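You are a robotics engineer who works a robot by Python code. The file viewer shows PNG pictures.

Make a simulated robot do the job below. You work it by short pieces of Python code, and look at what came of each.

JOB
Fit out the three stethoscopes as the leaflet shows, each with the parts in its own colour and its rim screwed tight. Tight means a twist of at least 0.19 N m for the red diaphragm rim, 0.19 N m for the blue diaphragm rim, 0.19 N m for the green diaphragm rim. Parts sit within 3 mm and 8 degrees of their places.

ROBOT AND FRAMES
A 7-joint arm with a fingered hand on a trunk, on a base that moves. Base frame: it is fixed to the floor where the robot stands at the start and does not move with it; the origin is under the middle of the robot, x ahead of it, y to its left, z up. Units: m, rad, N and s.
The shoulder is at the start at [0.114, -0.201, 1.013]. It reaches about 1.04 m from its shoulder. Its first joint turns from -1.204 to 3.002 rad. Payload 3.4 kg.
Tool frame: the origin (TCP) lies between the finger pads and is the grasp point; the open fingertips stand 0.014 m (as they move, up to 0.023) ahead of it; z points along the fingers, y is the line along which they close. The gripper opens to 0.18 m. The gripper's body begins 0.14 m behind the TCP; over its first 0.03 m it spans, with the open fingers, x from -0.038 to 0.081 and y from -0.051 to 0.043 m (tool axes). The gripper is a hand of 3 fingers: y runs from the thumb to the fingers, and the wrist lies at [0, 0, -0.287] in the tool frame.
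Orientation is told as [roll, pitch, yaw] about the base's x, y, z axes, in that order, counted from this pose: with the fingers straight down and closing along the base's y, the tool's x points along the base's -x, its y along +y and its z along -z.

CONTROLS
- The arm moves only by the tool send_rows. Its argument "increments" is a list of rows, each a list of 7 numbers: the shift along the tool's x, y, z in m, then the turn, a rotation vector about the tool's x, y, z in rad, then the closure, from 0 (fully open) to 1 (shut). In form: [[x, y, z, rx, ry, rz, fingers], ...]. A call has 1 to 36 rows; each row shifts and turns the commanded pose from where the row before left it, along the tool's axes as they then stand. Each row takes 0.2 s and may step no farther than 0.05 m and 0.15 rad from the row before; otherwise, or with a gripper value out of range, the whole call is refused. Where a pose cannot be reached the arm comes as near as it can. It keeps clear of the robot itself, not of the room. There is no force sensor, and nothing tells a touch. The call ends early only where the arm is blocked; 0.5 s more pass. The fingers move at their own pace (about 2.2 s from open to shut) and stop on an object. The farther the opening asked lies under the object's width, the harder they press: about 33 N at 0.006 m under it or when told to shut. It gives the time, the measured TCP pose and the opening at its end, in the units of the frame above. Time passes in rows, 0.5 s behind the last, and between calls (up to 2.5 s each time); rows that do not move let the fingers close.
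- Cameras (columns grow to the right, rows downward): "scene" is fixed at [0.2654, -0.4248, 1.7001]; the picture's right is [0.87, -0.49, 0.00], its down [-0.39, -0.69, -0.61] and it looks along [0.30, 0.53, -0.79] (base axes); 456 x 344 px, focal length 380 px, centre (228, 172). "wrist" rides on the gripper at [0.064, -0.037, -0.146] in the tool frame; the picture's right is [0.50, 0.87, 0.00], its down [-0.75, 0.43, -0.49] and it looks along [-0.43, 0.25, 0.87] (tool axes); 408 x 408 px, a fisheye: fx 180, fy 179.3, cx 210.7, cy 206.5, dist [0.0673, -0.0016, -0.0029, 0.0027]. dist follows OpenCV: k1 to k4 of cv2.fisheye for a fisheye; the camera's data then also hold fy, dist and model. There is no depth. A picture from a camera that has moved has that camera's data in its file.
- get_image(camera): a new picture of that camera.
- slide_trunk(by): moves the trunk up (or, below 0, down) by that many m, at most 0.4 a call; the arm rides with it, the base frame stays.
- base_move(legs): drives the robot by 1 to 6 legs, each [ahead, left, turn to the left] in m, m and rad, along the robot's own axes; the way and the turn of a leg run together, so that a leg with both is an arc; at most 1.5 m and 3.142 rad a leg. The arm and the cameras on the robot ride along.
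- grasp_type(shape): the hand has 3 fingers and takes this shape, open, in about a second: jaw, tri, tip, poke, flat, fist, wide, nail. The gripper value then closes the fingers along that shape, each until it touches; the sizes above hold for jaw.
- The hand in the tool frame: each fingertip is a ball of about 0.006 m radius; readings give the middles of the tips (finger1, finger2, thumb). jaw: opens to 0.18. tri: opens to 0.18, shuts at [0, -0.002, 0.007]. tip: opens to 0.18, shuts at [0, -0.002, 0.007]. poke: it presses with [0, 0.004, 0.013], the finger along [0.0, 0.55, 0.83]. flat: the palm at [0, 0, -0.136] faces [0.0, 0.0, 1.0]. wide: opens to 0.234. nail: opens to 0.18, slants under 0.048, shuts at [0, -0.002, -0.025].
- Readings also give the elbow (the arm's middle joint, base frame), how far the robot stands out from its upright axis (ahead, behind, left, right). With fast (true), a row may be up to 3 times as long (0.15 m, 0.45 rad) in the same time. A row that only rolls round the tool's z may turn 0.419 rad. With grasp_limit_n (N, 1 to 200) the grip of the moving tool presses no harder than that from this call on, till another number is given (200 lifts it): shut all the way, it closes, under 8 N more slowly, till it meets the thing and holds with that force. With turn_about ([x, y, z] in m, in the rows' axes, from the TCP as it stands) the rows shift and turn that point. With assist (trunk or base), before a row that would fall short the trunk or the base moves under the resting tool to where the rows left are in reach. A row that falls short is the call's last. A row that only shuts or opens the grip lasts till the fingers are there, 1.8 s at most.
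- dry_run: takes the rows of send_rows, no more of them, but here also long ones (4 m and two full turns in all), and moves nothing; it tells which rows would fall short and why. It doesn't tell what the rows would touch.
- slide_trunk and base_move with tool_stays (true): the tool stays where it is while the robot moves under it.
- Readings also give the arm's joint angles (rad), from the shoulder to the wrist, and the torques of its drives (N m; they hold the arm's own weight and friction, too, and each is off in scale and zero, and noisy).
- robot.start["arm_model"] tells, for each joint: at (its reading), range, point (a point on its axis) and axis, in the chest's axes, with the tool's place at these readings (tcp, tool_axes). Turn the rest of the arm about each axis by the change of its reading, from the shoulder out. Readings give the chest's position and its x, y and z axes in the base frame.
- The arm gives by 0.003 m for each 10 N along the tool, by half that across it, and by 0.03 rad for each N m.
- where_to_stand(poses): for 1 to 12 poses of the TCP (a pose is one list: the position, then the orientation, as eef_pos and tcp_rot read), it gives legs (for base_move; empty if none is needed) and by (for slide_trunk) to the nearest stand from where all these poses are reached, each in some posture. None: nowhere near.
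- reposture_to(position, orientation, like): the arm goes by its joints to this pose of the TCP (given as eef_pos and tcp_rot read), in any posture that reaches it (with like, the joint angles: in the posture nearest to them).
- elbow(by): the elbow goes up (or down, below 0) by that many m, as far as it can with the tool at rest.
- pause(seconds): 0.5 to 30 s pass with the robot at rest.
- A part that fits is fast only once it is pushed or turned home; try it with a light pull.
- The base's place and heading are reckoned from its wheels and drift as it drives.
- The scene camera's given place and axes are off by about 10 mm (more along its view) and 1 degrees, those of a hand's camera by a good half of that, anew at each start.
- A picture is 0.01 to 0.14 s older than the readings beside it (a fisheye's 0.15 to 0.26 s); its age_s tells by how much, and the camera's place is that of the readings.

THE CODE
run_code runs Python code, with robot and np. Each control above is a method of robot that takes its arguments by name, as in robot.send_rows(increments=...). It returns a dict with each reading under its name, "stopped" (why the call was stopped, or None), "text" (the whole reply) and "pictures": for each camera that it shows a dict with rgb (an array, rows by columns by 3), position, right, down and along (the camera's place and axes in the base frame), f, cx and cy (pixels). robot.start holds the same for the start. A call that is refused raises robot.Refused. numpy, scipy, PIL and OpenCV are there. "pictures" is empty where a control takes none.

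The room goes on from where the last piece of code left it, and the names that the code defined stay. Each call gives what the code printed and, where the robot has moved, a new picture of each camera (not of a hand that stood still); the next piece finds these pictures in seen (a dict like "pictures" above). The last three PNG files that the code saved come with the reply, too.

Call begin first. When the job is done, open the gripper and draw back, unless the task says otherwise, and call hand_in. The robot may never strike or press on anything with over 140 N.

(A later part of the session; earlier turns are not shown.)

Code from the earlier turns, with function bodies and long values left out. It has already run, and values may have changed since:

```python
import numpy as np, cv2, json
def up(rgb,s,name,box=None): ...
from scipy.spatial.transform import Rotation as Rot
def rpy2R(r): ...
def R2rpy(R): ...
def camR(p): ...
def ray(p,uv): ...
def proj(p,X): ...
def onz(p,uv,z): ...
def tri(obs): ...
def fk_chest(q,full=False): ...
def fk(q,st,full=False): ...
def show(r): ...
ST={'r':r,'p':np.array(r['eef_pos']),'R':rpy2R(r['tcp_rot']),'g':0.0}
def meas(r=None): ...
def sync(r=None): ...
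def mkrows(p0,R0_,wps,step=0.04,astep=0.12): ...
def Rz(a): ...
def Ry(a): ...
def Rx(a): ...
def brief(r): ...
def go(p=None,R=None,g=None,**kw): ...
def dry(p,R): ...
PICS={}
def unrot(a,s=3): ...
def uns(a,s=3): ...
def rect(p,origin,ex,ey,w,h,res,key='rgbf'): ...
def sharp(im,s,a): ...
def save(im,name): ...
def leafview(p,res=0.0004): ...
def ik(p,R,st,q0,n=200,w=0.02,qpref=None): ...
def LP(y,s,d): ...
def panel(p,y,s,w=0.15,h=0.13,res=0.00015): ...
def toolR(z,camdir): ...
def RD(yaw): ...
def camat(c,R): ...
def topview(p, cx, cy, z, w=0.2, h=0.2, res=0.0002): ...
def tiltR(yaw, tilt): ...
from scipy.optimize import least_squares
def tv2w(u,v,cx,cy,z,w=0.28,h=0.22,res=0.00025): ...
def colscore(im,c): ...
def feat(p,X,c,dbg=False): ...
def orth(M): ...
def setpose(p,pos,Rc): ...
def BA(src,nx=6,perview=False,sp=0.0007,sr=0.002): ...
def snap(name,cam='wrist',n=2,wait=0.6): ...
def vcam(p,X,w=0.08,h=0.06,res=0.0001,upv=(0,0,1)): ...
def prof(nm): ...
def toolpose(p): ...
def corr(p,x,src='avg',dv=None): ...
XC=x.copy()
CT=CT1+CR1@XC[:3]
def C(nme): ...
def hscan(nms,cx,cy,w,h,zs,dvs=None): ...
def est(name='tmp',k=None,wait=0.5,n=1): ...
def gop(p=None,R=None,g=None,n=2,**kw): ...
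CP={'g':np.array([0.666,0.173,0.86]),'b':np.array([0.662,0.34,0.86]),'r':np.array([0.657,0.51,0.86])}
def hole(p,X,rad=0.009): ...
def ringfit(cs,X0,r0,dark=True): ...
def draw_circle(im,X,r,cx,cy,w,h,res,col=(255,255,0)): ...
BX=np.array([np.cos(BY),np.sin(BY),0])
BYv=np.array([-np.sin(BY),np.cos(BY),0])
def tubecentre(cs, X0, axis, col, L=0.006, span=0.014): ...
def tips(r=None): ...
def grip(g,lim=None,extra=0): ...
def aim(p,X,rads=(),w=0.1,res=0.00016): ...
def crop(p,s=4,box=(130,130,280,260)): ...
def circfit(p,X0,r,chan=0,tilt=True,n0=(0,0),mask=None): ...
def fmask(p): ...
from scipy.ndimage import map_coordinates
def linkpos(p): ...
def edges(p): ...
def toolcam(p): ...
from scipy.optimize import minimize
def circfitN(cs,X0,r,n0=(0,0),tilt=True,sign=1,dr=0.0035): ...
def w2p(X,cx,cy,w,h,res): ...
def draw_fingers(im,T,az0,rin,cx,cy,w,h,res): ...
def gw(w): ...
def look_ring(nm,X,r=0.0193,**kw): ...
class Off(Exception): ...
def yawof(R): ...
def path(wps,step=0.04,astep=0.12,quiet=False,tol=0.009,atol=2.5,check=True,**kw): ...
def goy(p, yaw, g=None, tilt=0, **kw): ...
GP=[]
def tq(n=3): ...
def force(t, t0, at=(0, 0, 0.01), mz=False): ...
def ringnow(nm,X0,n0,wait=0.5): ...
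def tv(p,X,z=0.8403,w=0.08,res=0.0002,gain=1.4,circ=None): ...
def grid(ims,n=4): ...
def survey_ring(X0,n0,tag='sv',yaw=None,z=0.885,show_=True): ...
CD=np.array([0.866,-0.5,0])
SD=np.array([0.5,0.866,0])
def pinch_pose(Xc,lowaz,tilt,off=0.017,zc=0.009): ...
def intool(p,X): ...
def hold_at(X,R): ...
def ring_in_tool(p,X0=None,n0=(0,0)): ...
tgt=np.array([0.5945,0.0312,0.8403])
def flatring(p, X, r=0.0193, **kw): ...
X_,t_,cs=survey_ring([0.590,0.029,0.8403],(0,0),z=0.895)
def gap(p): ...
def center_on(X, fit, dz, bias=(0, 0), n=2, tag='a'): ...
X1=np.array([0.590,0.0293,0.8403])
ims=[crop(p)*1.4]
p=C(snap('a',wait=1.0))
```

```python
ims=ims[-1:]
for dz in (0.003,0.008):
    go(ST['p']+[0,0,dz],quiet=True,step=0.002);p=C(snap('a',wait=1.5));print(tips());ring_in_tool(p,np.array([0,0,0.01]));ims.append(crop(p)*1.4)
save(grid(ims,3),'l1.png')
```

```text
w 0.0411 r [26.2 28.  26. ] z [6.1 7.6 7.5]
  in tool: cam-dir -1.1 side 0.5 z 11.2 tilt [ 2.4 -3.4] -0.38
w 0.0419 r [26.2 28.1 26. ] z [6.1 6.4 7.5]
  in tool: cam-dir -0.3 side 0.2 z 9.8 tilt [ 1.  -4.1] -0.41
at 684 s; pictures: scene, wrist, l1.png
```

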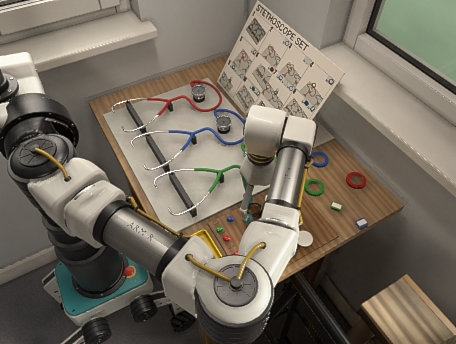

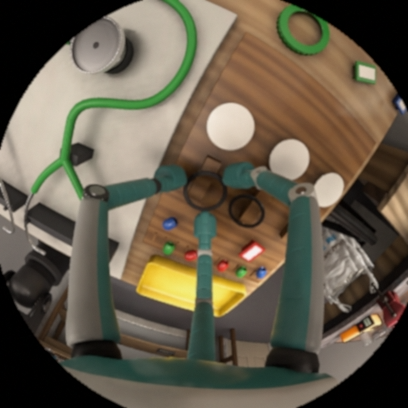

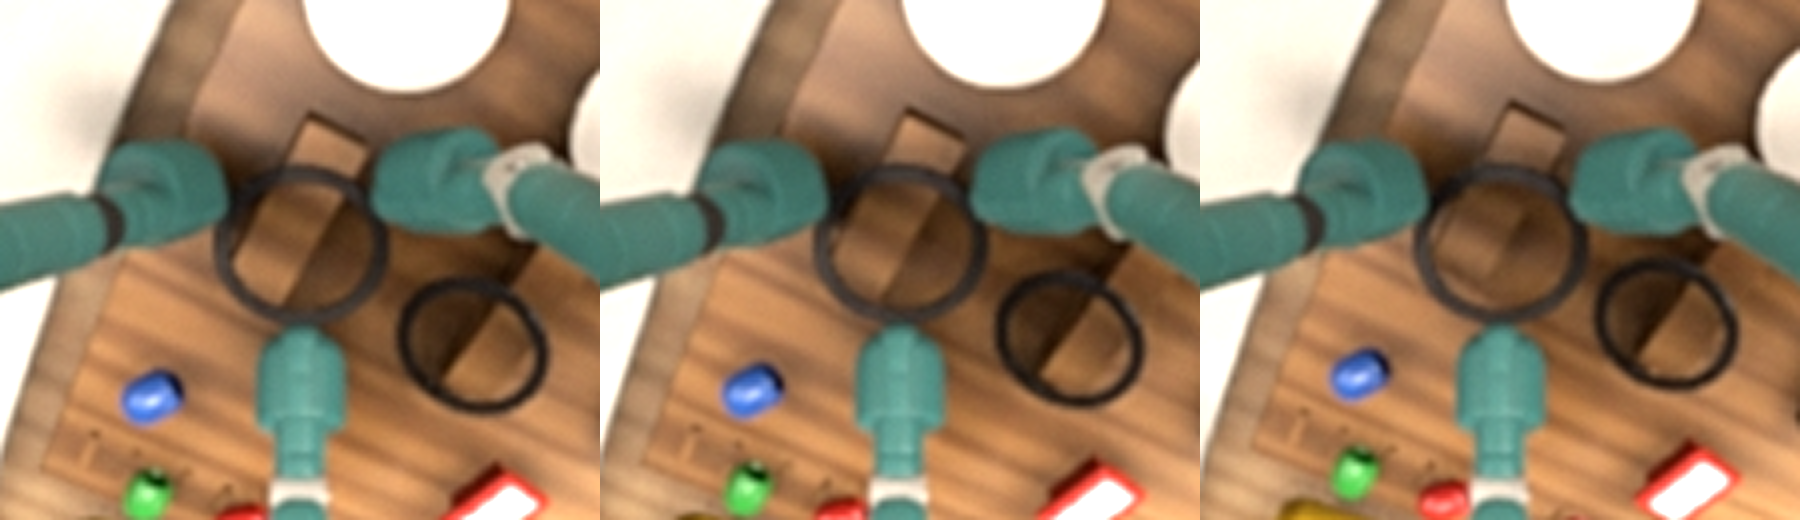

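```python
ref=PICS['a']['rgbf'].copy()
p=C(snap('b',wait=10));X_,t_=ring_in_tool(p,np.array([0,0,0.01]));print(tips())
assert abs(X_[2]-0.01)<0.003 and np.hypot(*X_[:2])<0.002
go(ST['p']+[0,0,0.045],step=0.008,quiet=True)
p=C(snap('b'));X_,t_=ring_in_tool(p,np.array([0,0,0.01]));assert abs(X_[2]-0.01)<0.004 and np.hypot(*X_[:2])<0.002
go([0.645,0.34,0.91],RD(140),step=0.015,astep=0.05,quiet=True)
go(CP['r']+[0,0,0.045],RD(120),step=0.015,astep=0.05)
gop(CP['r']+[0,0,0.032],n=3,step=0.005)
p=C(snap('b'));X_,t_=ring_in_tool(p,np.array([0,0,0.01]));H=hole(p,CP['r']);print(H-CP['r'],H-p['P'],tips())
save(crop(p,6)*1.3,'l1.png')
```

```text
in tool: cam-dir -1.0 side 0.9 z 10.7 tilt [ 2.6 -3.9] -0.4
w 0.0402 r [26.9 28.1 26. ] z [7.4 6.4 7.5]
  in tool: cam-dir 0.2 side 0.8 z 8.2 tilt [ 0.4 -1.8] -0.64
t 704.4 stop None p [0.658  0.5095 0.9109] err mm [-0.2  1.4  1.1] rot err deg [0.2  0.11 0.03] w 0.0401 q [1.742, -0.073, -1.599, 1.171, -1.485, 1.566, 0.717]
gop [0.6582 0.5081 0.8968] [array([-0.5,  0.5,  1.7]), array([-0.7, -0.8, -1.6]), array([-0.2, -0.2,  0.9])] [ 0.01 -0.12 -0.07] q [ 1.73 -0.08 -1.61  1.17 -1.5   1.55  0.72]
  in tool: cam-dir 0.0 side 0.7 z 9.0 tilt [ 0.6 -0.8] -0.56
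[-0.0012 -0.0003  0.    ] [-0.001  -0.0001 -0.0328] w 0.0401 r [26.7 28.3 26. ] z [6.5 8.5 7.5]
at 709 s; pictures: scene, wrist, l1.png
```

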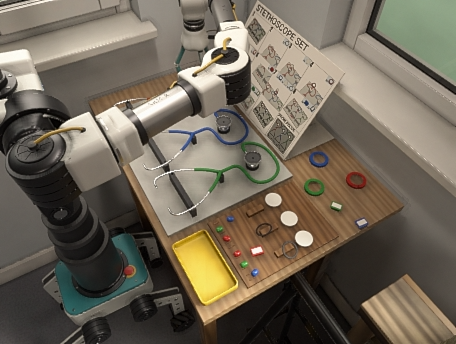

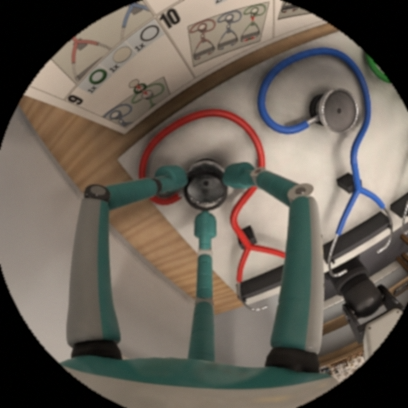

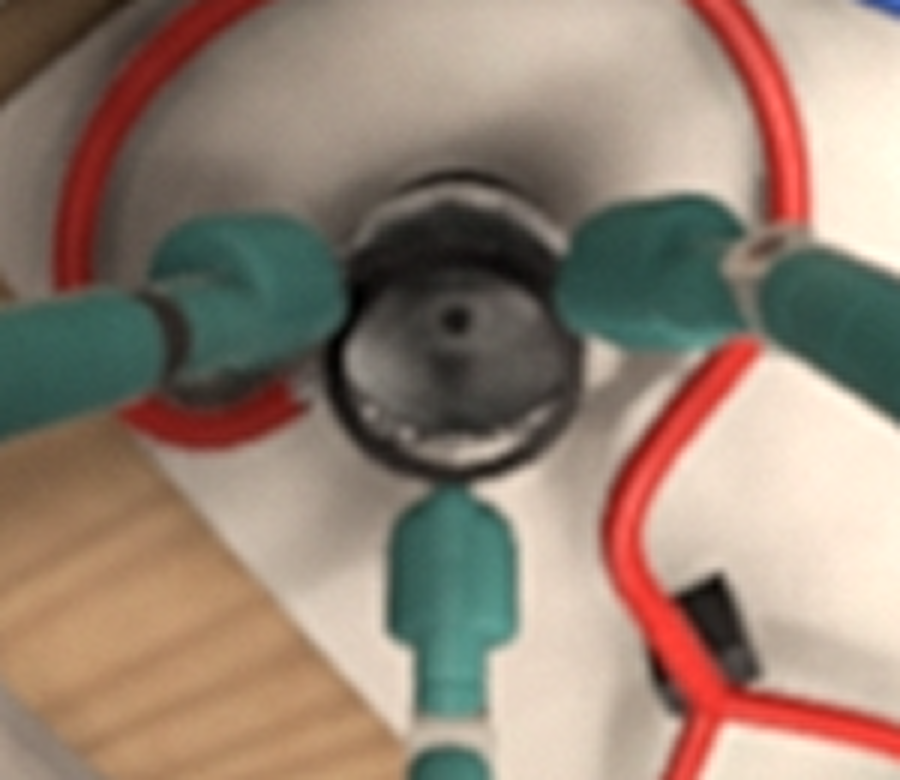

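```python
def align_cp(c,held,zs,t0=None,stopF=1.2,fit=None):
    for i,z in enumerate(zs):
        go([*ST['p'][:2],z],quiet=True,step=0.003)
        F=force(tq(1),t0) if t0 is not None else np.zeros(3)
        p=C(snap('a',wait=0 if t0 is not None else 0.5));H=(fit or (lambda p:hole(p,CP[c])))(p);d=H-(p['P']+p['R']@held)
        print('  z %.4f meas %.4f'%(z,p['P'][2]),'off mm',np.round(d[:2]*1000,1),'F',np.round(F,1))
        if F[2]>stopF: return p,True
        go(ST['p']+np.r_[(0.8 if i==0 else 0.5)*d[:2],0],quiet=True)
    return p,False
t0=tq(2);held=SD*0.0007+np.array([0,0,0.0095])
p,hit=align_cp('r',held,(0.890,0.885,0.883,0.882),t0);ims=[crop(p,5)*1.3]
save(grid(ims,1),'l1.png')
```

```text
z 0.8900 meas 0.8903 off mm [-0.1  0.6] F [-0.  -0.  -0.3]
  z 0.8850 meas 0.8845 off mm [-0.1  0.2] F [ 0.  -0.  -0.1]
  z 0.8830 meas 0.8830 off mm [-0.4 -0.4] F [ 0.1 -0.1  0. ]
  z 0.8820 meas 0.8830 off mm [-0.3 -0.4] F [ 0. -0. -0.]
at 716 s; pictures: scene, wrist, l1.png
```

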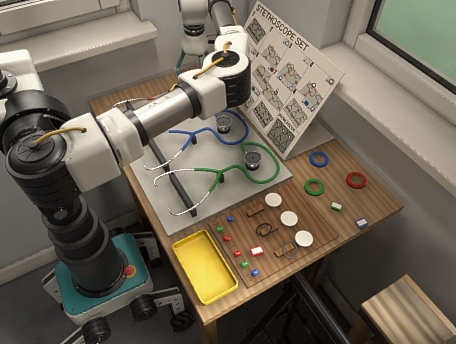

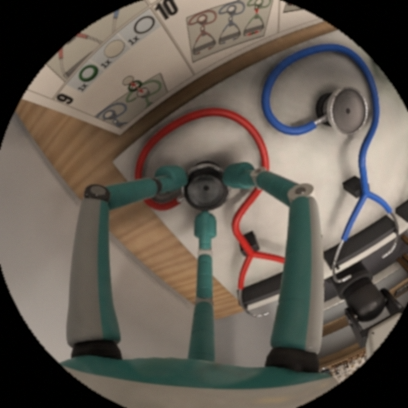

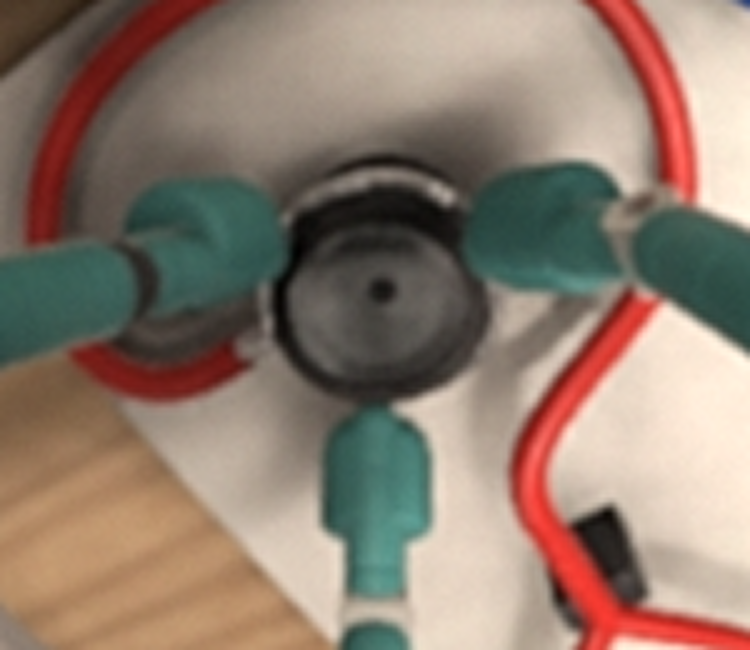

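```python
go(ST['p']+[0,0,-0.001],quiet=True);print(force(tq(1),t0))
grip(gw(54));p=C(snap('a',wait=1));ims=[tv(p,CP['r'],z=0.8665,w=0.07,res=0.00016,circ=(CP['r'],0.0214))]
def cpviews(c,z=0.8665,circ=0.0214,h=0.905,offs=((-0.04,0.0),(-0.02,0.05),(0.01,-0.03))):
    R=ST['R'].copy();cd=R@CD;sd=R@SD;out=[];cs=[]
    go([*ST['p'][:2],h],quiet=True,step=0.01)
    for a,b in offs:
        P=CP[c]+cd*a+sd*b;P[2]=h;go(P,quiet=True);p=C(snap('cv',wait=0.8));cs.append(p);out.append(tv(p,CP[c],z=z,w=0.07,res=0.00016,gain=1.3,circ=(CP[c],circ) if circ else None))
    return out,cs
o,cs=cpviews('r');save(grid(ims+o),'l1.png')
```

```text
[ 0.4911 -0.5199  1.6922]
at 725 s; pictures: scene, wrist, l1.png
```

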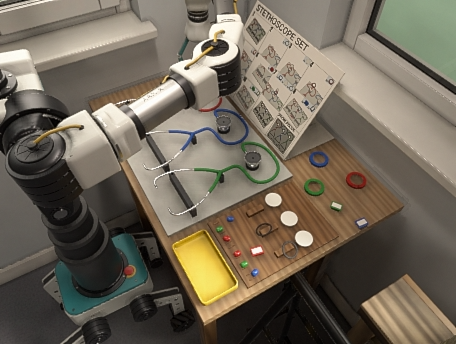

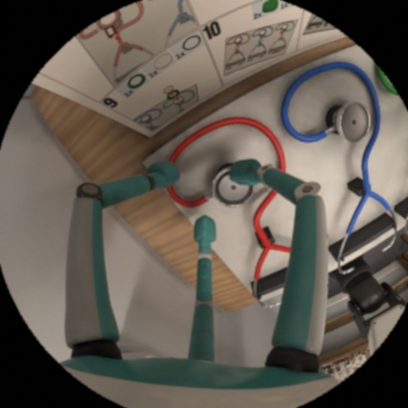

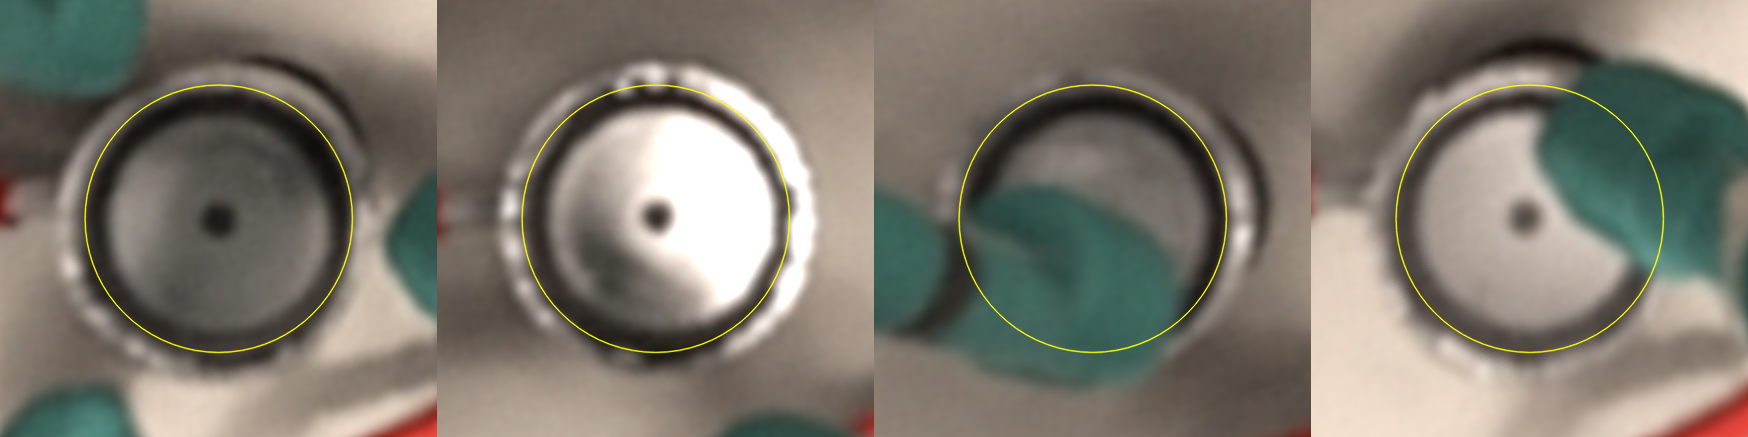

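```python
print(circfitN([cs[0],cs[1],cs[2],C('a')],CP['r']+[0,0,0.002],0.0193,dr=0.003)[:3], [hole(c_,CP['r'])-CP['r'] for c_ in (cs[0],cs[2],C('a'))])
def discfit(p,X,r=0.0219,free_z=False,tilt=False,n0=(0,0)):
    a=np.linspace(0,2*np.pi,120,endpoint=False);g=cv2.GaussianBlur(p['rgbf'].min(2),(0,0),0.5)
    def pts(z,rr):
        Rr=Rot.from_rotvec([z[3]/20,z[4]/20,0]).as_matrix() if tilt else np.eye(3)
        return np.array([z[0]/1000,z[1]/1000,z[2]/1000 if free_z else X[2]])+np.c_[rr*np.cos(a),rr*np.sin(a),0*a]@Rr.T
    def cost(z):
        v=[]
        for rr in (r-0.0008,r+0.0008):
            uv=proj(p,pts(z,rr));v.append(map_coordinates(g,[uv[:,1],uv[:,0]],order=1))
        return -np.mean(v[0]-v[1])
    s=minimize(cost,np.r_[np.array(X)*1000,n0[0]*20,n0[1]*20],method='Powell',options={'xtol':0.01,'ftol':1e-7})
    Xo=np.r_[s.x[:2]/1000,s.x[2]/1000 if free_z else X[2]]
    return (Xo,s.x[3:]/20,s.fun) if (tilt or free_z) else Xo
go([0.64,0.34,0.93],RD(150),gw(53),quiet=True)
D1=np.array([0.6547,0.038,0.841])
go(D1+[0,0,0.09],RD(150),quiet=True)
gop(D1+[0,0,0.045],n=2)
p=C(snap('a'));print(discfit(p,D1),discfit(p,D1,free_z=True))
save(np.hstack([sharp(vcam(C('t3'),[0.6564,-0.030,0.836],0.07,0.05,0.0001),10,1.2)*1.3,sharp(vcam(C('t3'),[0.6545,0.0356,0.836],0.07,0.05,0.0001),10,1.2)*1.3]),'l1.png')
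```

```text
(array([0.6579, 0.5075, 0.8681]), array([0.0519, 0.0581]), np.float32(-0.48525995)) [array([ 0.0001, -0.0001,  0.    ]), array([-0.0007,  0.001 ,  0.    ]), array([-0.0009,  0.0005,  0.    ])]
gop [0.6547 0.038  0.886 ] [array([ 0.4, -0.3, -1.2]), array([ 0.4, -0.4, -1.1])] [ 0.28 -0.03  0.08] q [ 1.69  1.05 -1.6   1.78 -1.57  1.57 -0.32]
[0.6534 0.039  0.841 ] (array([0.6543, 0.039 , 0.8438]), array([0., 0.]), np.float32(-55.76052))
at 733 s; pictures: scene, wrist, l1.png
```

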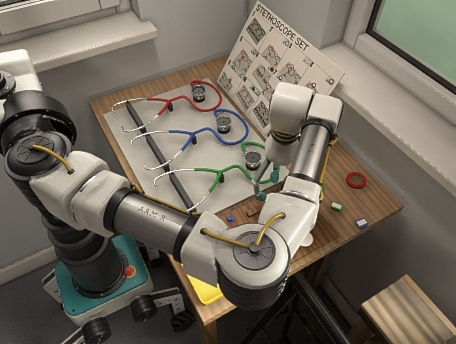

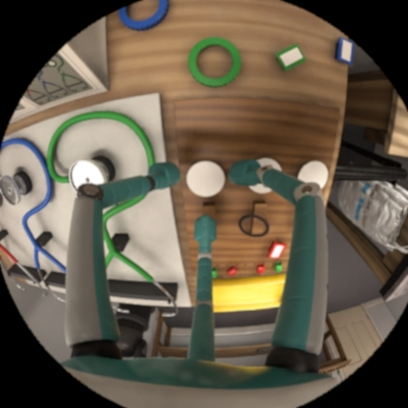

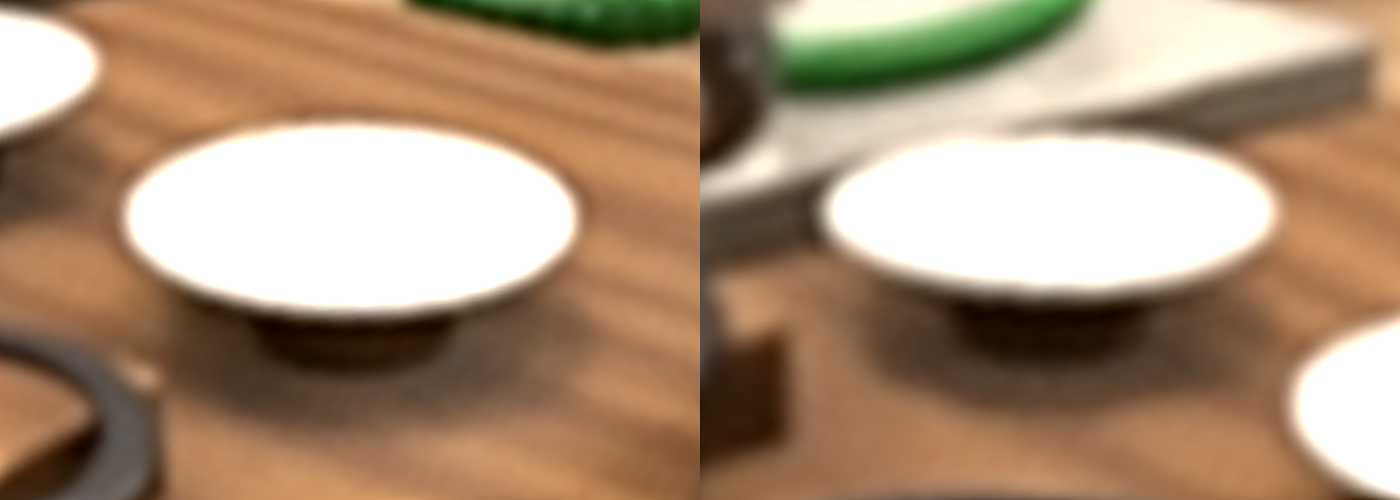

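```python
D1=np.array([0.6543,0.0385,0.8408])
go(D1+[0,0,0.045],RD(90),gw(51.5),quiet=True)
p=center_on(D1,lambda p:discfit(p,D1,0.0221),0.0097,n=3)
p=C(snap('a'));print(discfit(p,D1,0.0221)-p['P']);ims=[crop(p)]
def disc_in_tool(p):
    X_,t_,f_=discfit(toolcam(p),np.array([0,0,0.0097]),0.0221,free_z=True,tilt=True);print('  disc in tool: cam-dir %.1f side %.1f z %.1f tilt'%(1000*X_@CD,1000*X_@SD,1000*X_[2]),np.round(np.degrees([t_@CD[:2],t_@SD[:2]]),1),round(float(f_),1));return X_,t_
disc_in_tool(p)
```

```text
gop [0.6543 0.0385 0.8625] [array([-0.7,  1.4,  0.6]), array([ 1.2, -0.6,  0.7]), array([ 0.6, -0.3,  0.5])] [-0.14  0.13 -0.01] q [ 1.68  1.05 -1.62  1.78 -1.58  1.53  0.73]
  rel TCP mm [ -0.6   0.4 -22.2] z err 0.5
  rel TCP mm [  0.1  -0.8 -13.1] z err -0.6
  rel TCP mm [-0.   0.4 -8.2] z err -1.5
[ 0.0002 -0.0003 -0.0093]
  disc in tool: cam-dir 0.0 side -0.1 z 10.2 tilt [ 1.4 -2.9] -60.4
at 744 s; pictures: scene, wrist
```

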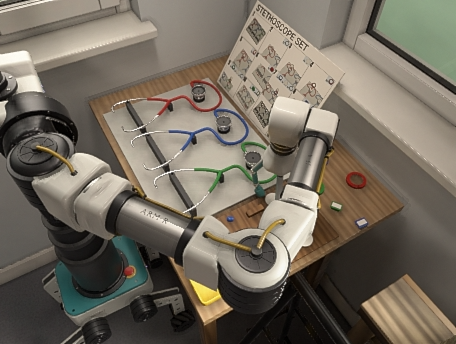

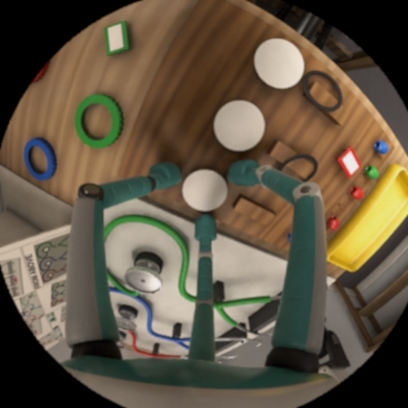

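```python
go(ST['p']+[0,0,0.0006],quiet=True)
grip(gw(42),1);p=C(snap('a',wait=1.0));print(tips());disc_in_tool(p);ims.append(crop(p))
X_,t_=disc_in_tool(p)
if np.hypot(*X_[:2])<0.002 and np.linalg.norm(t_)<0.15:
    go(ST['p']+[0,0,0.005],quiet=True,step=0.002);p=C(snap('a',wait=2));print(tips());disc_in_tool(p);ims.append(crop(p))
save(grid(ims,3),'l1.png')
```

```text
w 0.0429 r [28.3 28.2 27.5] z [7.5 7.  7.6]
  disc in tool: cam-dir -0.0 side -0.5 z 10.6 tilt [ 0.6 -3. ] -56.8
  disc in tool: cam-dir -0.0 side -0.5 z 10.6 tilt [ 0.6 -3. ] -56.8
w 0.0429 r [28.3 28.2 27.5] z [7.5 7.  7.6]
  disc in tool: cam-dir 0.0 side -0.5 z 10.5 tilt [ 0.6 -2.9] -58.0
at 750 s; pictures: scene, wrist, l1.png
```

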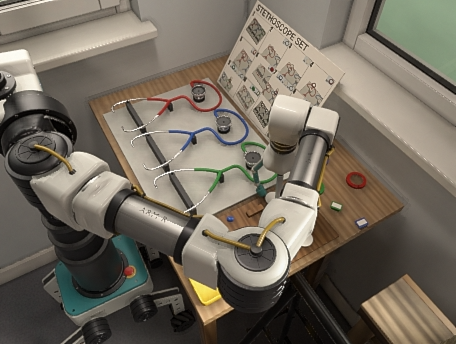

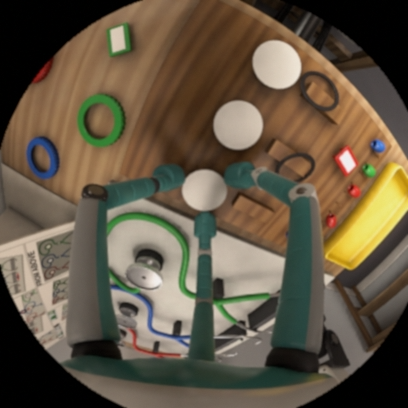

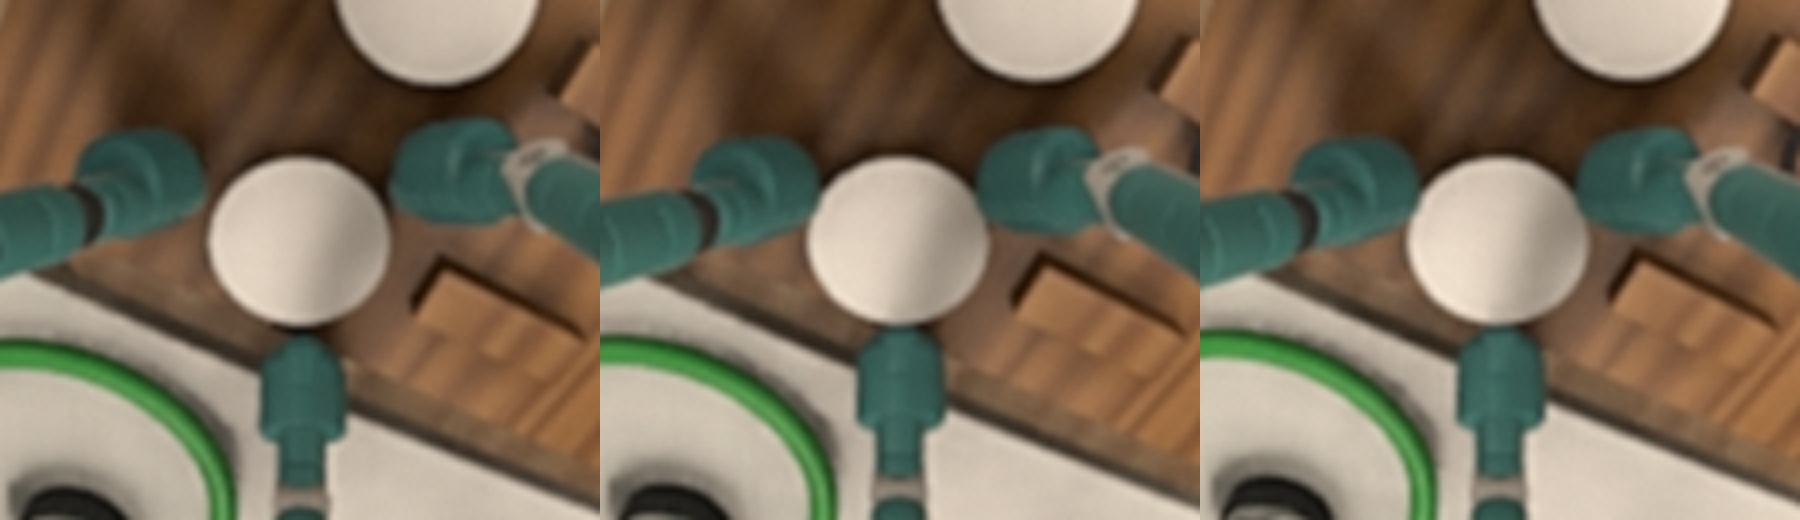

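```python
from scipy.interpolate import splprep,splev
RB=np.array([BX,BYv,[0,0,1]]).T
def tscore(im,col):
    s=im.sum(-1)+30
    if col=='r': return (im[...,0]-0.5*(im[...,1]+im[...,2]))/s
    if col=='b': return (im[...,2]-0.5*(im[...,0]+im[...,1]))/s
    return (im[...,1]-np.maximum(im[...,0],im[...,2]))/s
def tube_off(c,X,t,col,span=0.011,L=0.003):
    d=X-c['position'];n=np.cross(t,d);n/=np.linalg.norm(n);res=0.0002
    uv=proj(c,X)
    if np.hypot(uv[0]-210,uv[1]-206)>185: return None
    im=rect(c,X-n*span-t*L/2,n,t,2*span,L,res).mean(0);s=tscore(im,col)
    lo1,lo2=np.median(s[:8]),np.median(s[-8:]);hi=s.max()
    fin=(im[:,1]+im[:,2]-2*im[:,0])/(im.sum(1)+30)
    if hi-max(lo1,lo2)<0.12 or abs(lo1-lo2)>0.05 or max(fin[:8].mean(),fin[-8:].mean())>0.06: return None
    lo=(lo1+lo2)/2;wv=np.clip((s-lo)/(hi-lo)*2.5-0.5,0,1);w=wv.sum()*res
    if not 0.006<w<0.0105: return None
    return n,(wv*(np.arange(len(s))+.5)).sum()/wv.sum()*res-span
uvs=np.array([(205,343),(170,343),(130,328),(108,290),(110,240),(135,195),(190,155),(260,132),(330,127),(400,135),(470,165),(520,215),(547,280),(548,350),(525,415),(480,452),(420,478),(372,505),(348,545),(343,590),(344,625)])
c0=corr(PICS['s1r'],XC);P3=np.array([[0.76-v*0.0003,0.61-u*0.0003,0.865] for u,v in uvs]);zs0=np.r_[0.852,0.852,np.linspace(0.85,0.84,5),[0.838]*6,0.84,0.844,0.85,0.856,0.862,0.865,0.866,0.866]
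P3=c0['position']+(P3-c0['position'])*((zs0-c0['position'][2])/(0.865-c0['position'][2]))[:,None]
tck,_=splprep(((P3-CP['r'])@RB).T,s=0);TUBE=np.array(splev(np.linspace(0,1,70),tck)).T
def shifted(c,d):
    q=dict(c);q['position']=c['position']+d;q['P']=c['P']+d;return q
VS=[]
for col in 'rgb':
    for i in range(5):
        c=C('h%s%d'%(col,i));VS.append((col,shifted(c,CP[col]-hole(c,CP[col]))))
for it in range(5):
    Tn=np.gradient(TUBE,axis=0);Tn/=np.linalg.norm(Tn,axis=1,keepdims=True);rs=[];cnt=[]
    for k in range(len(TUBE)):
        A=[];b=[]
        for col,c in VS:
            o=tube_off(c,CP[col]+RB@TUBE[k],RB@Tn[k],col)
            if o: A.append(RB.T@o[0]);b.append(o[1])
        cnt.append(len(A))
        if len(A)<4: continue
        A=np.array(A);b=np.array(b);sol=np.linalg.lstsq(np.vstack([A,Tn[k]*3,0.1*np.eye(3)]),np.r_[b,0,0,0,0],rcond=None)[0];TUBE[k]+=sol;rs+=list(b-A@sol)
    tck,_=splprep(TUBE.T,s=len(TUBE)*0.0003**2);TUBE=np.array(splev(np.linspace(0,1,70),tck)).T
    print(it,np.std(rs)*1000,min(cnt))
print(np.round(np.c_[TUBE*1000,np.hypot(TUBE[:,0],TUBE[:,1])*1000,np.degrees(np.arctan2(TUBE[:,1],TUBE[:,0]))][::3],1))
def tubeloc(c,col,cp=None,free_z=False,verbose=False):
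    # where the chestpiece centre is, in the frame of picture c
    X0=(CP[col] if cp is None else cp).copy();Tn=np.gradient(TUBE,axis=0);Tn/=np.linalg.norm(Tn,axis=1,keepdims=True)
    for it in range(2):
        o=[tube_off(c,X0+RB@TUBE[k],RB@Tn[k],col) for k in range(1,len(TUBE)-1)];o=[x_ for x_ in o if x_]
        A=np.array([x_[0] for x_ in o]);b=np.array([x_[1] for x_ in o]);m=3 if free_z else 2;w=np.ones(len(b))
        for j in range(4):
            sol=np.linalg.lstsq(A[:,:m]*w[:,None],b*w,rcond=None)[0];e=b-A[:,:m]@sol;w=1/np.sqrt(1+(e/0.0004)**2)
        X0[:m]+=sol
    if verbose: print('   tubeloc n',len(b),'rms %.2f'%(1000*e.std()))
    return X0
for k in ('pf877','pf873','pf869','s1r'):
    c=C(k);print(k,np.round(1000*(tubeloc(c,'r',verbose=True)-hole(c,CP['r'])),2))
for k in ('pg881','pg878','pg873'):
    c=C(k);print(k,np.round(1000*(tubeloc(c,'g',verbose=True)-hole(c,CP['g'])),2))
```

```text
0 0.20928252403897307 3
1 0.21093204179619846 3
2 0.21059167283215502 3
3 0.21060409306986472 3
4 0.2105758064711116 3
[[   0.3   42.7  -12.6   42.7   89.5]
 [   2.9   59.4  -13.7   59.5   87.2]
 [  13.5   71.5  -17.9   72.8   79.3]
 [  29.2   74.7  -23.4   80.2   68.7]
 [  44.2   69.2  -26.9   82.1   57.4]
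 [  56.5   57.4  -28.4   80.5   45.4]
 [  64.8   42.2  -28.4   77.4   33.1]
 [  68.8   26.1  -27.5   73.6   20.8]
 [  70.     9.3  -27.    70.6    7.6]
 [  69.6   -7.4  -28.    70.    -6.1]
 [  66.9  -24.4  -28.6   71.3  -20. ]
 [  61.3  -40.6  -28.7   73.5  -33.5]
 [  51.9  -54.3  -28.7   75.1  -46.3]
 [  38.6  -64.5  -28.8   75.1  -59.1]
 [  22.8  -70.6  -28.7   74.2  -72.1]
 [   5.6  -72.3  -28.2   72.5  -85.6]
 [ -11.3  -69.4  -26.9   70.3  -99.3]
 [ -25.8  -61.8  -24.    67.  -112.6]
 [ -35.8  -49.8  -18.7   61.3 -125.7]
 [ -41.3  -34.9  -11.9   54.1 -139.8]
 [ -44.8  -19.4   -5.3   48.8 -156.5]
 [ -53.2   -6.2   -0.1   53.5 -173.4]
 [ -68.1    0.3    2.3   68.1  179.7]
 [ -85.3    0.     1.4   85.3  180. ]]
   tubeloc n 53 rms 0.30
pf877 [ 0.45 -0.38  0.  ]
   tubeloc n 52 rms 0.28
pf873 [ 0.18 -0.32  0.  ]
   tubeloc n 53 rms 0.29
pf869 [ 0.28 -0.37  0.  ]
   tubeloc n 65 rms 0.21
s1r [-0.31 -0.05  0.  ]
   tubeloc n 56 rms 0.34
pg881 [ 0.35 -0.16  0.  ]
   tubeloc n 55 rms 0.31
pg878 [ 0.36 -0.32  0.  ]
   tubeloc n 55 rms 0.34
pg873 [ 0.36 -0.2   0.  ]
at 750 s; pictures: none, as the robot has not moved
```

```python
X_,t_=disc_in_tool(C(snap('a')));assert abs(X_[2]-0.0105)<0.002
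heldD=np.array([X_[0],X_[1],0.0105])
go([*ST['p'][:2],0.91],step=0.008,quiet=True)
go([0.655,0.34,0.915],RD(110),step=0.015,astep=0.05,quiet=True)
go(CP['r']+[0,0,0.045],RD(120),step=0.015,astep=0.05,quiet=True)
gop(CP['r']+[0,0,0.032],n=3,step=0.005);t0=tq(2)
TB=np.array([0.00015,-0.00015,0])
p,hit=align_cp('r',heldD,(0.892,0.886,0.884,0.883,0.882,0.882),t0,fit=lambda p:tubeloc(p,'r')-TB)
disc_in_tool(p);save(crop(p,6)*1.2,'l1.png')
```

```text
disc in tool: cam-dir -0.0 side -0.5 z 10.6 tilt [ 0.7 -3. ] -54.8
gop [0.6582 0.5081 0.8968] [array([ 2.4, -0.8, -3.3]), array([1.1, 0.5, 0.7]), array([-0.1,  0.3,  0.6])] [-0.04 -0.13  0.08] q [ 1.7  -0.08 -1.58  1.17 -1.53  1.57  0.72]
  z 0.8920 meas 0.8917 off mm [-0.  -0.3] F [ 0.  -0.  -0.3]
  z 0.8860 meas 0.8859 off mm [0.3 0.2] F [-0.1  0.  -0.6]
  z 0.8840 meas 0.8837 off mm [0.3 0.5] F [ 0.   0.1 -0. ]
  z 0.8830 meas 0.8818 off mm [ 0.2 -0.3] F [-0.1  0.1 -0.2]
  z 0.8820 meas 0.8820 off mm [0.5 0.9] F [0.1 0.3 0.4]
  z 0.8820 meas 0.8815 off mm [ 0.1 -0.4] F [ 0.3 -0.2  1.1]
  disc in tool: cam-dir -1.6 side 0.3 z 16.7 tilt [-4.  0.] -22.7
at 774 s; pictures: scene, wrist, l1.png
```

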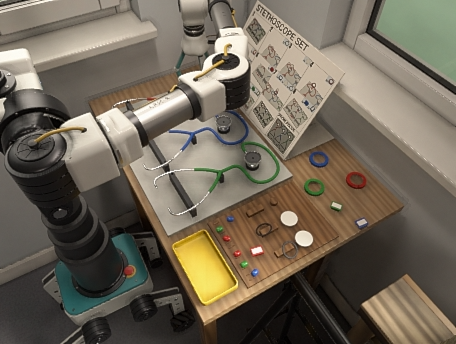

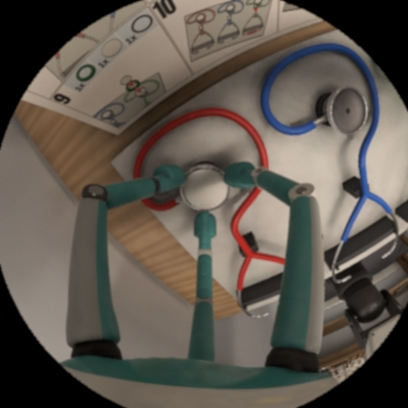

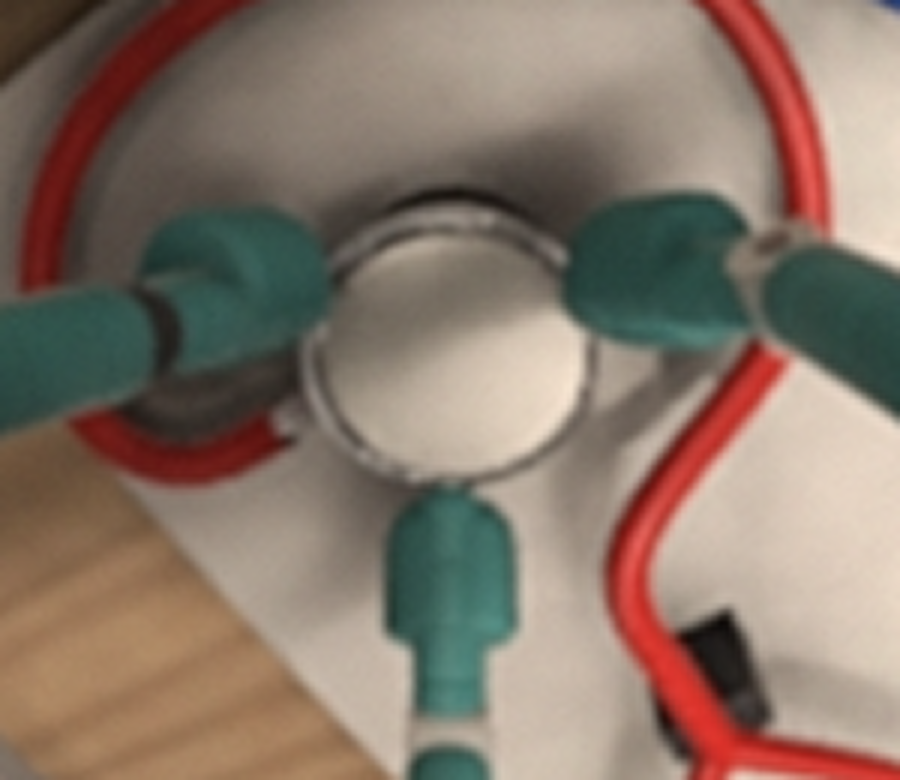

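```python
grip(gw(54));p=C(snap('a',wait=1));ims=[tv(p,CP['r'],z=0.8675,w=0.07,res=0.00016,gain=1.2)]
o,cs=cpviews('r',z=0.8675,circ=None,offs=((-0.04,0.0),(-0.074,0.0),(0.03,0.0)))
for c_ in [p]+cs: print(np.round(1000*(discfit(c_,CP['r']+[0,0,0.003],0.0221)-tubeloc(c_,'r')),1))
save(grid(ims+o),'l1.png')
go(CP['r']+[0,0,0.08],quiet=True);go(CP['r']+[0.0,0.045,0.065],tiltR(60,58),gw(25));p=C(snap('a',n=4,wait=1))
save(sharp(vcam(p,CP['r'],0.08,0.05,0.00008),10,1.3)*1.3,'l2.png')
```

```text
[-1. -0.  3.]
[ 0.1 -3.   3. ]
[-2.8  1.6  3. ]
[-0.9 -0.3  3. ]
t 787.2 stop None p [0.6569 0.5537 0.9293] err mm [-1.3  0.6 -0.5] rot err deg [-0.04 -0.12  0.13] w 0.0254 q [1.23, 0.387, -1.293, 1.593, -1.431, 0.789, 1.442]
at 788 s; pictures: scene, wrist, l1.png, l2.png
```

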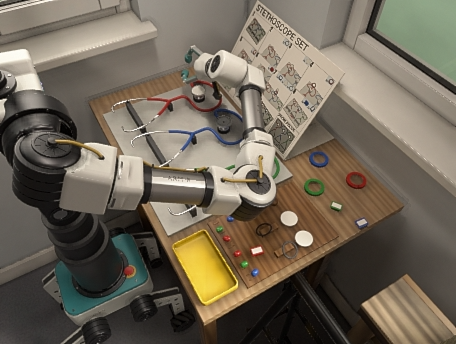

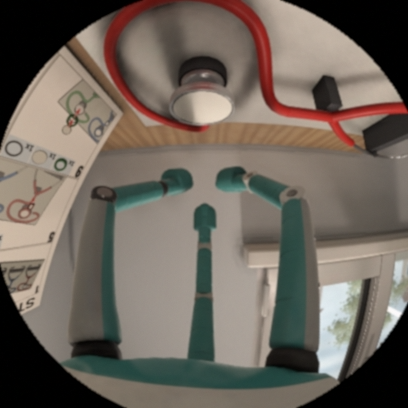

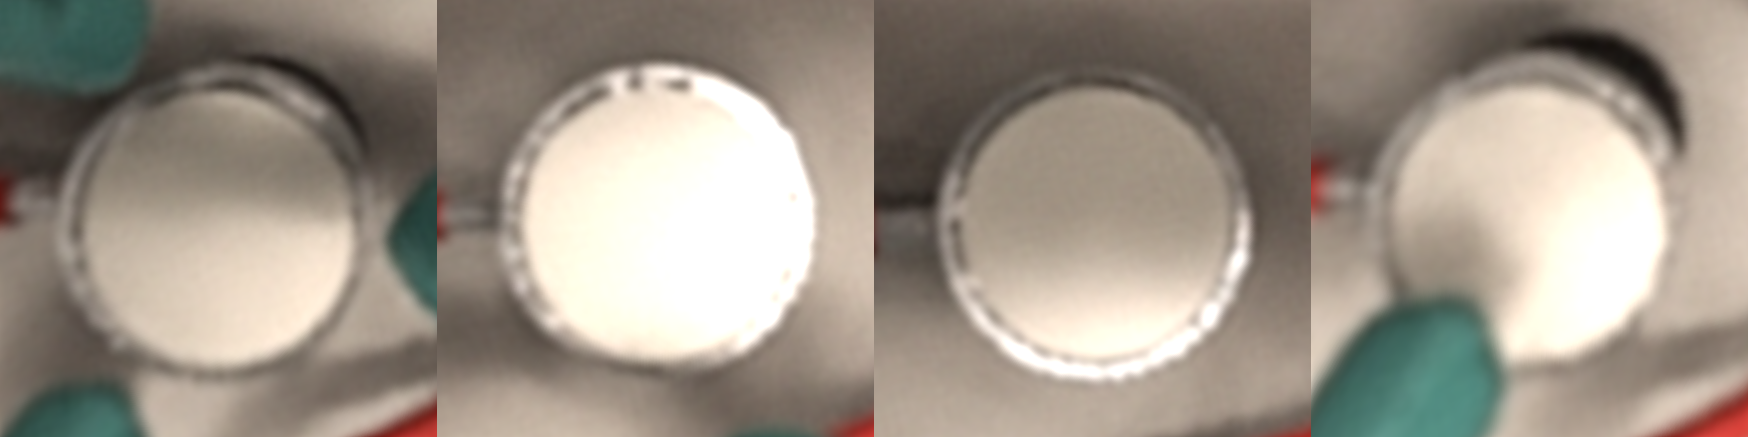

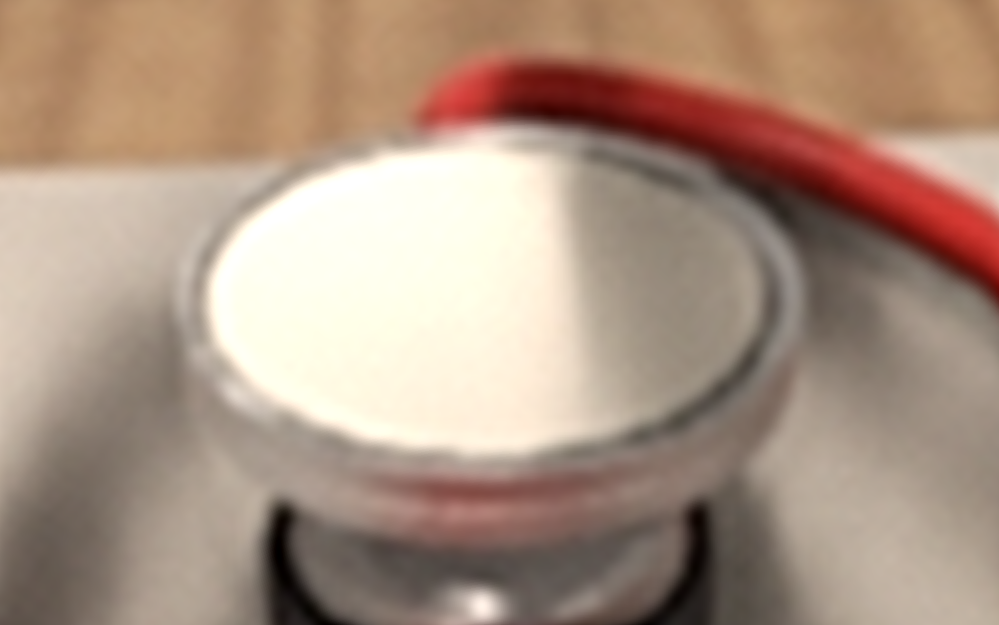

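```python
go(CP['r']+[0,0.0,0.11],tiltR(60,20),quiet=True)
go([0.68,0.15,0.97],RD(120),gw(70),quiet=True)
go([0.78,-0.02,0.92],RD(150),quiet=True)
nm=[]
for i,(yaw,P) in enumerate(((150,[0.80,-0.0,0.905]),(60,[0.85,-0.03,0.905]),(0,[0.86,-0.05,0.905]),(150,[0.75,-0.08,0.905]),(235,[0.83,-0.08,0.905]))):
    goy(P,yaw,quiet=True);gop(P,n=1);snap('rm%d'%i,wait=0.8);nm.append('rm%d'%i)
save(grid([np.clip(sharp(topview(C(n_),0.85,-0.025,0.832,0.28,0.2,0.0005),2,0.8),0,255) for n_ in nm],3),'l1.png')
for P in ([0.905,-0.005,0.838],[0.905,-0.005,0.90]): print(dry(P,RD(200)))
```

```text
gop [ 0.8   -0.     0.905] [array([-1.7,  1.3, -0.2])] [-0.07  0.25  0.08] q [ 1.69  0.81 -1.52  1.19 -1.59  1.64 -0.67]
gop [ 0.85  -0.03   0.905] [array([ 1.7, -0.2,  0.5])] [ 0.   -0.35 -0.03] q [ 1.68  0.71 -1.49  0.9  -1.62  1.65  0.71]
gop [ 0.86  -0.05   0.905] [array([0.4, 0.7, 0.1])] [-0.06  0.27 -0.12] q [ 1.68  0.69 -1.47  0.81 -1.64  1.65  1.69]
gop [ 0.75  -0.08   0.905] [array([-0.6, -0.6,  0.1])] [ 0.18 -0.04 -0.04] q [ 1.67  1.03 -1.49  1.33 -1.59  1.64 -0.75]
gop [ 0.83  -0.08   0.905] [array([-0.7, -0.3,  0.5])] [ 0.07 -0.08  0.14] q [ 1.67  0.82 -1.48  0.96 -1.62  1.64 -2.4 ]
every row is in reach
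fingertips at the last pose, as now bent (base frame): [[0.946, -0.011, 0.831], [0.878, -0.037, 0.831], [0.891, 0.034, 0.831]]
every row is in reach
fingertips at the last pose, as now bent (base frame): [[0.946, -0.011, 0.893], [0.878, -0.037, 0.893], [0.891, 0.034, 0.893]]
at 820 s; pictures: scene, wrist, l1.png
```

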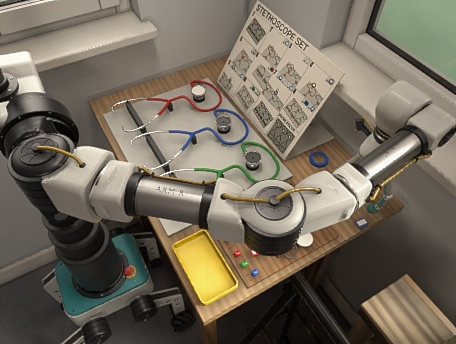

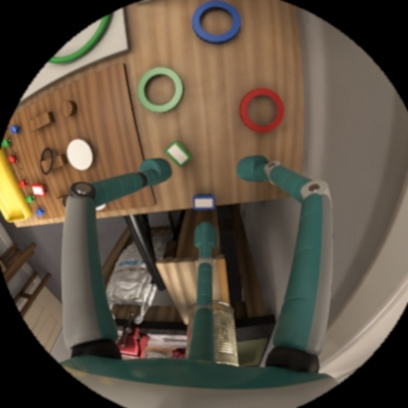

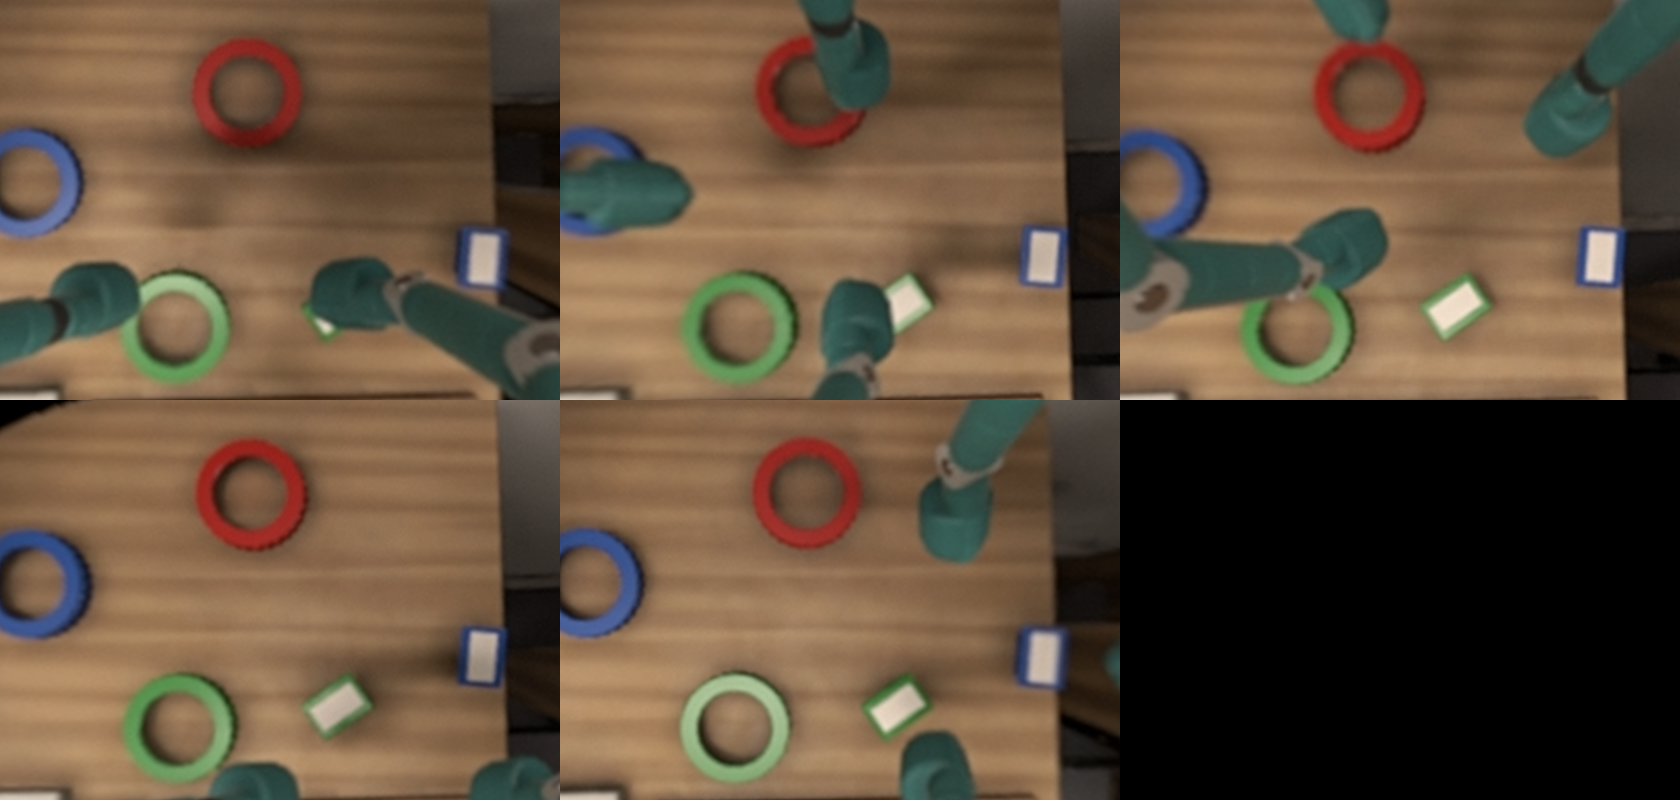

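```python
def rscore(im,col):
    s=im.sum(-1)+15
    if col=='r': return (im[...,0]-1.45*im[...,1])/s
    if col=='b': return (im[...,2]-im[...,0])/s
    return (im[...,1]-0.5*(im[...,0]+im[...,2]))/s
def isfinger(im): return ((im[...,1]+im[...,2]-2*im[...,0])/(im.sum(-1)+30)>0.1)&(np.abs(im[...,1]-im[...,2])<0.2*im[...,1])
def rim_edges(c,X,col,ri=0.0177,ro=0.0265,n=72):
    out=[];rr=np.arange(0.010,0.036,0.0002)
    for a in np.linspace(0,2*np.pi,n,endpoint=False):
        u=np.array([np.cos(a),np.sin(a),0]);uv=proj(c,X+rr[:,None]*u).astype(np.float32)
        im=cv2.remap(c['rgbf'],uv[None,:,0].copy(),uv[None,:,1].copy(),cv2.INTER_CUBIC)[0];s=rscore(im,col);fg=isfinger(im)
        hi=np.median(s[(rr>0.020)&(rr<0.024)])
        for side,sel,bg in ((0,rr<0.022,rr<0.0125),(1,rr>0.022,rr>0.033)):
            lo=np.median(s[bg])
            if hi-lo<0.04 or fg[sel].any(): continue
            wv=np.clip(((s[sel]-lo)/(hi-lo)-0.5)*2+0.5,0,1).sum()*0.0002
            r_=0.022+(wv if side else -wv);out.append((side,X[0]+r_*u[0],X[1]+r_*u[1]))
    return np.array(out)
def rim_res(c,E,z0,x,y,zt,ri,ro,h,t=0.0015):
    cam=c['position'];P=E[:,1:]
    def sd(z,r):
        s=(z0-cam[2])/(z-cam[2]);return np.linalg.norm(P-(cam[:2]+(np.array([x,y])-cam[:2])*s),axis=1)-r*s
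    return np.where(E[:,0]==1,np.minimum(sd(zt-0.0005,ro),sd(zt-h,ro)),np.maximum(sd(zt,ri),sd(zt-t,ri)))
RIM={'r':np.array([0.9035,-0.0095,0.832]),'g':np.array([0.7865,0.0265,0.832]),'b':np.array([0.8585,0.102,0.832])}
for col in 'rgb':
    cs=[C(n_) for n_ in nm];Es=[rim_edges(c,RIM[col],col) for c in cs];ok=[i for i in range(len(cs)) if len(Es[i])>20]
    f=lambda z:np.concatenate([rim_res(cs[i],Es[i],0.832,*z) for i in ok])*1000
    s=least_squares(f,[*RIM[col],0.0177,0.0265,0.007],loss='soft_l1',f_scale=0.3,x_scale=0.001);print(col,s.x,np.std(s.fun),len(s.fun));RIM[col]=s.x[:3].copy()
print(hscan(['rm0','rm3','rm4'],0.85,-0.04,0.06,0.03,np.arange(0.815,0.835,0.0005)))
save(sharp(vcam(C('o3'),RIM['g'],0.08,0.05,0.00008),10,1.3)*1.5,'l2.png')
```

```text
r [ 0.9046 -0.0086  0.8291  0.0188  0.0277  0.006 ] 0.5389588370209248 670
g [0.7852 0.0278 0.8291 0.0179 0.0283 0.0057] 0.5253065591534403 672
b [0.8588 0.1038 0.8297 0.0183 0.0278 0.0044] 0.6654360182746757 590
(np.float64(0.8214999999999992), np.float32(0.9690176))
at 820 s; pictures: l2.png
```

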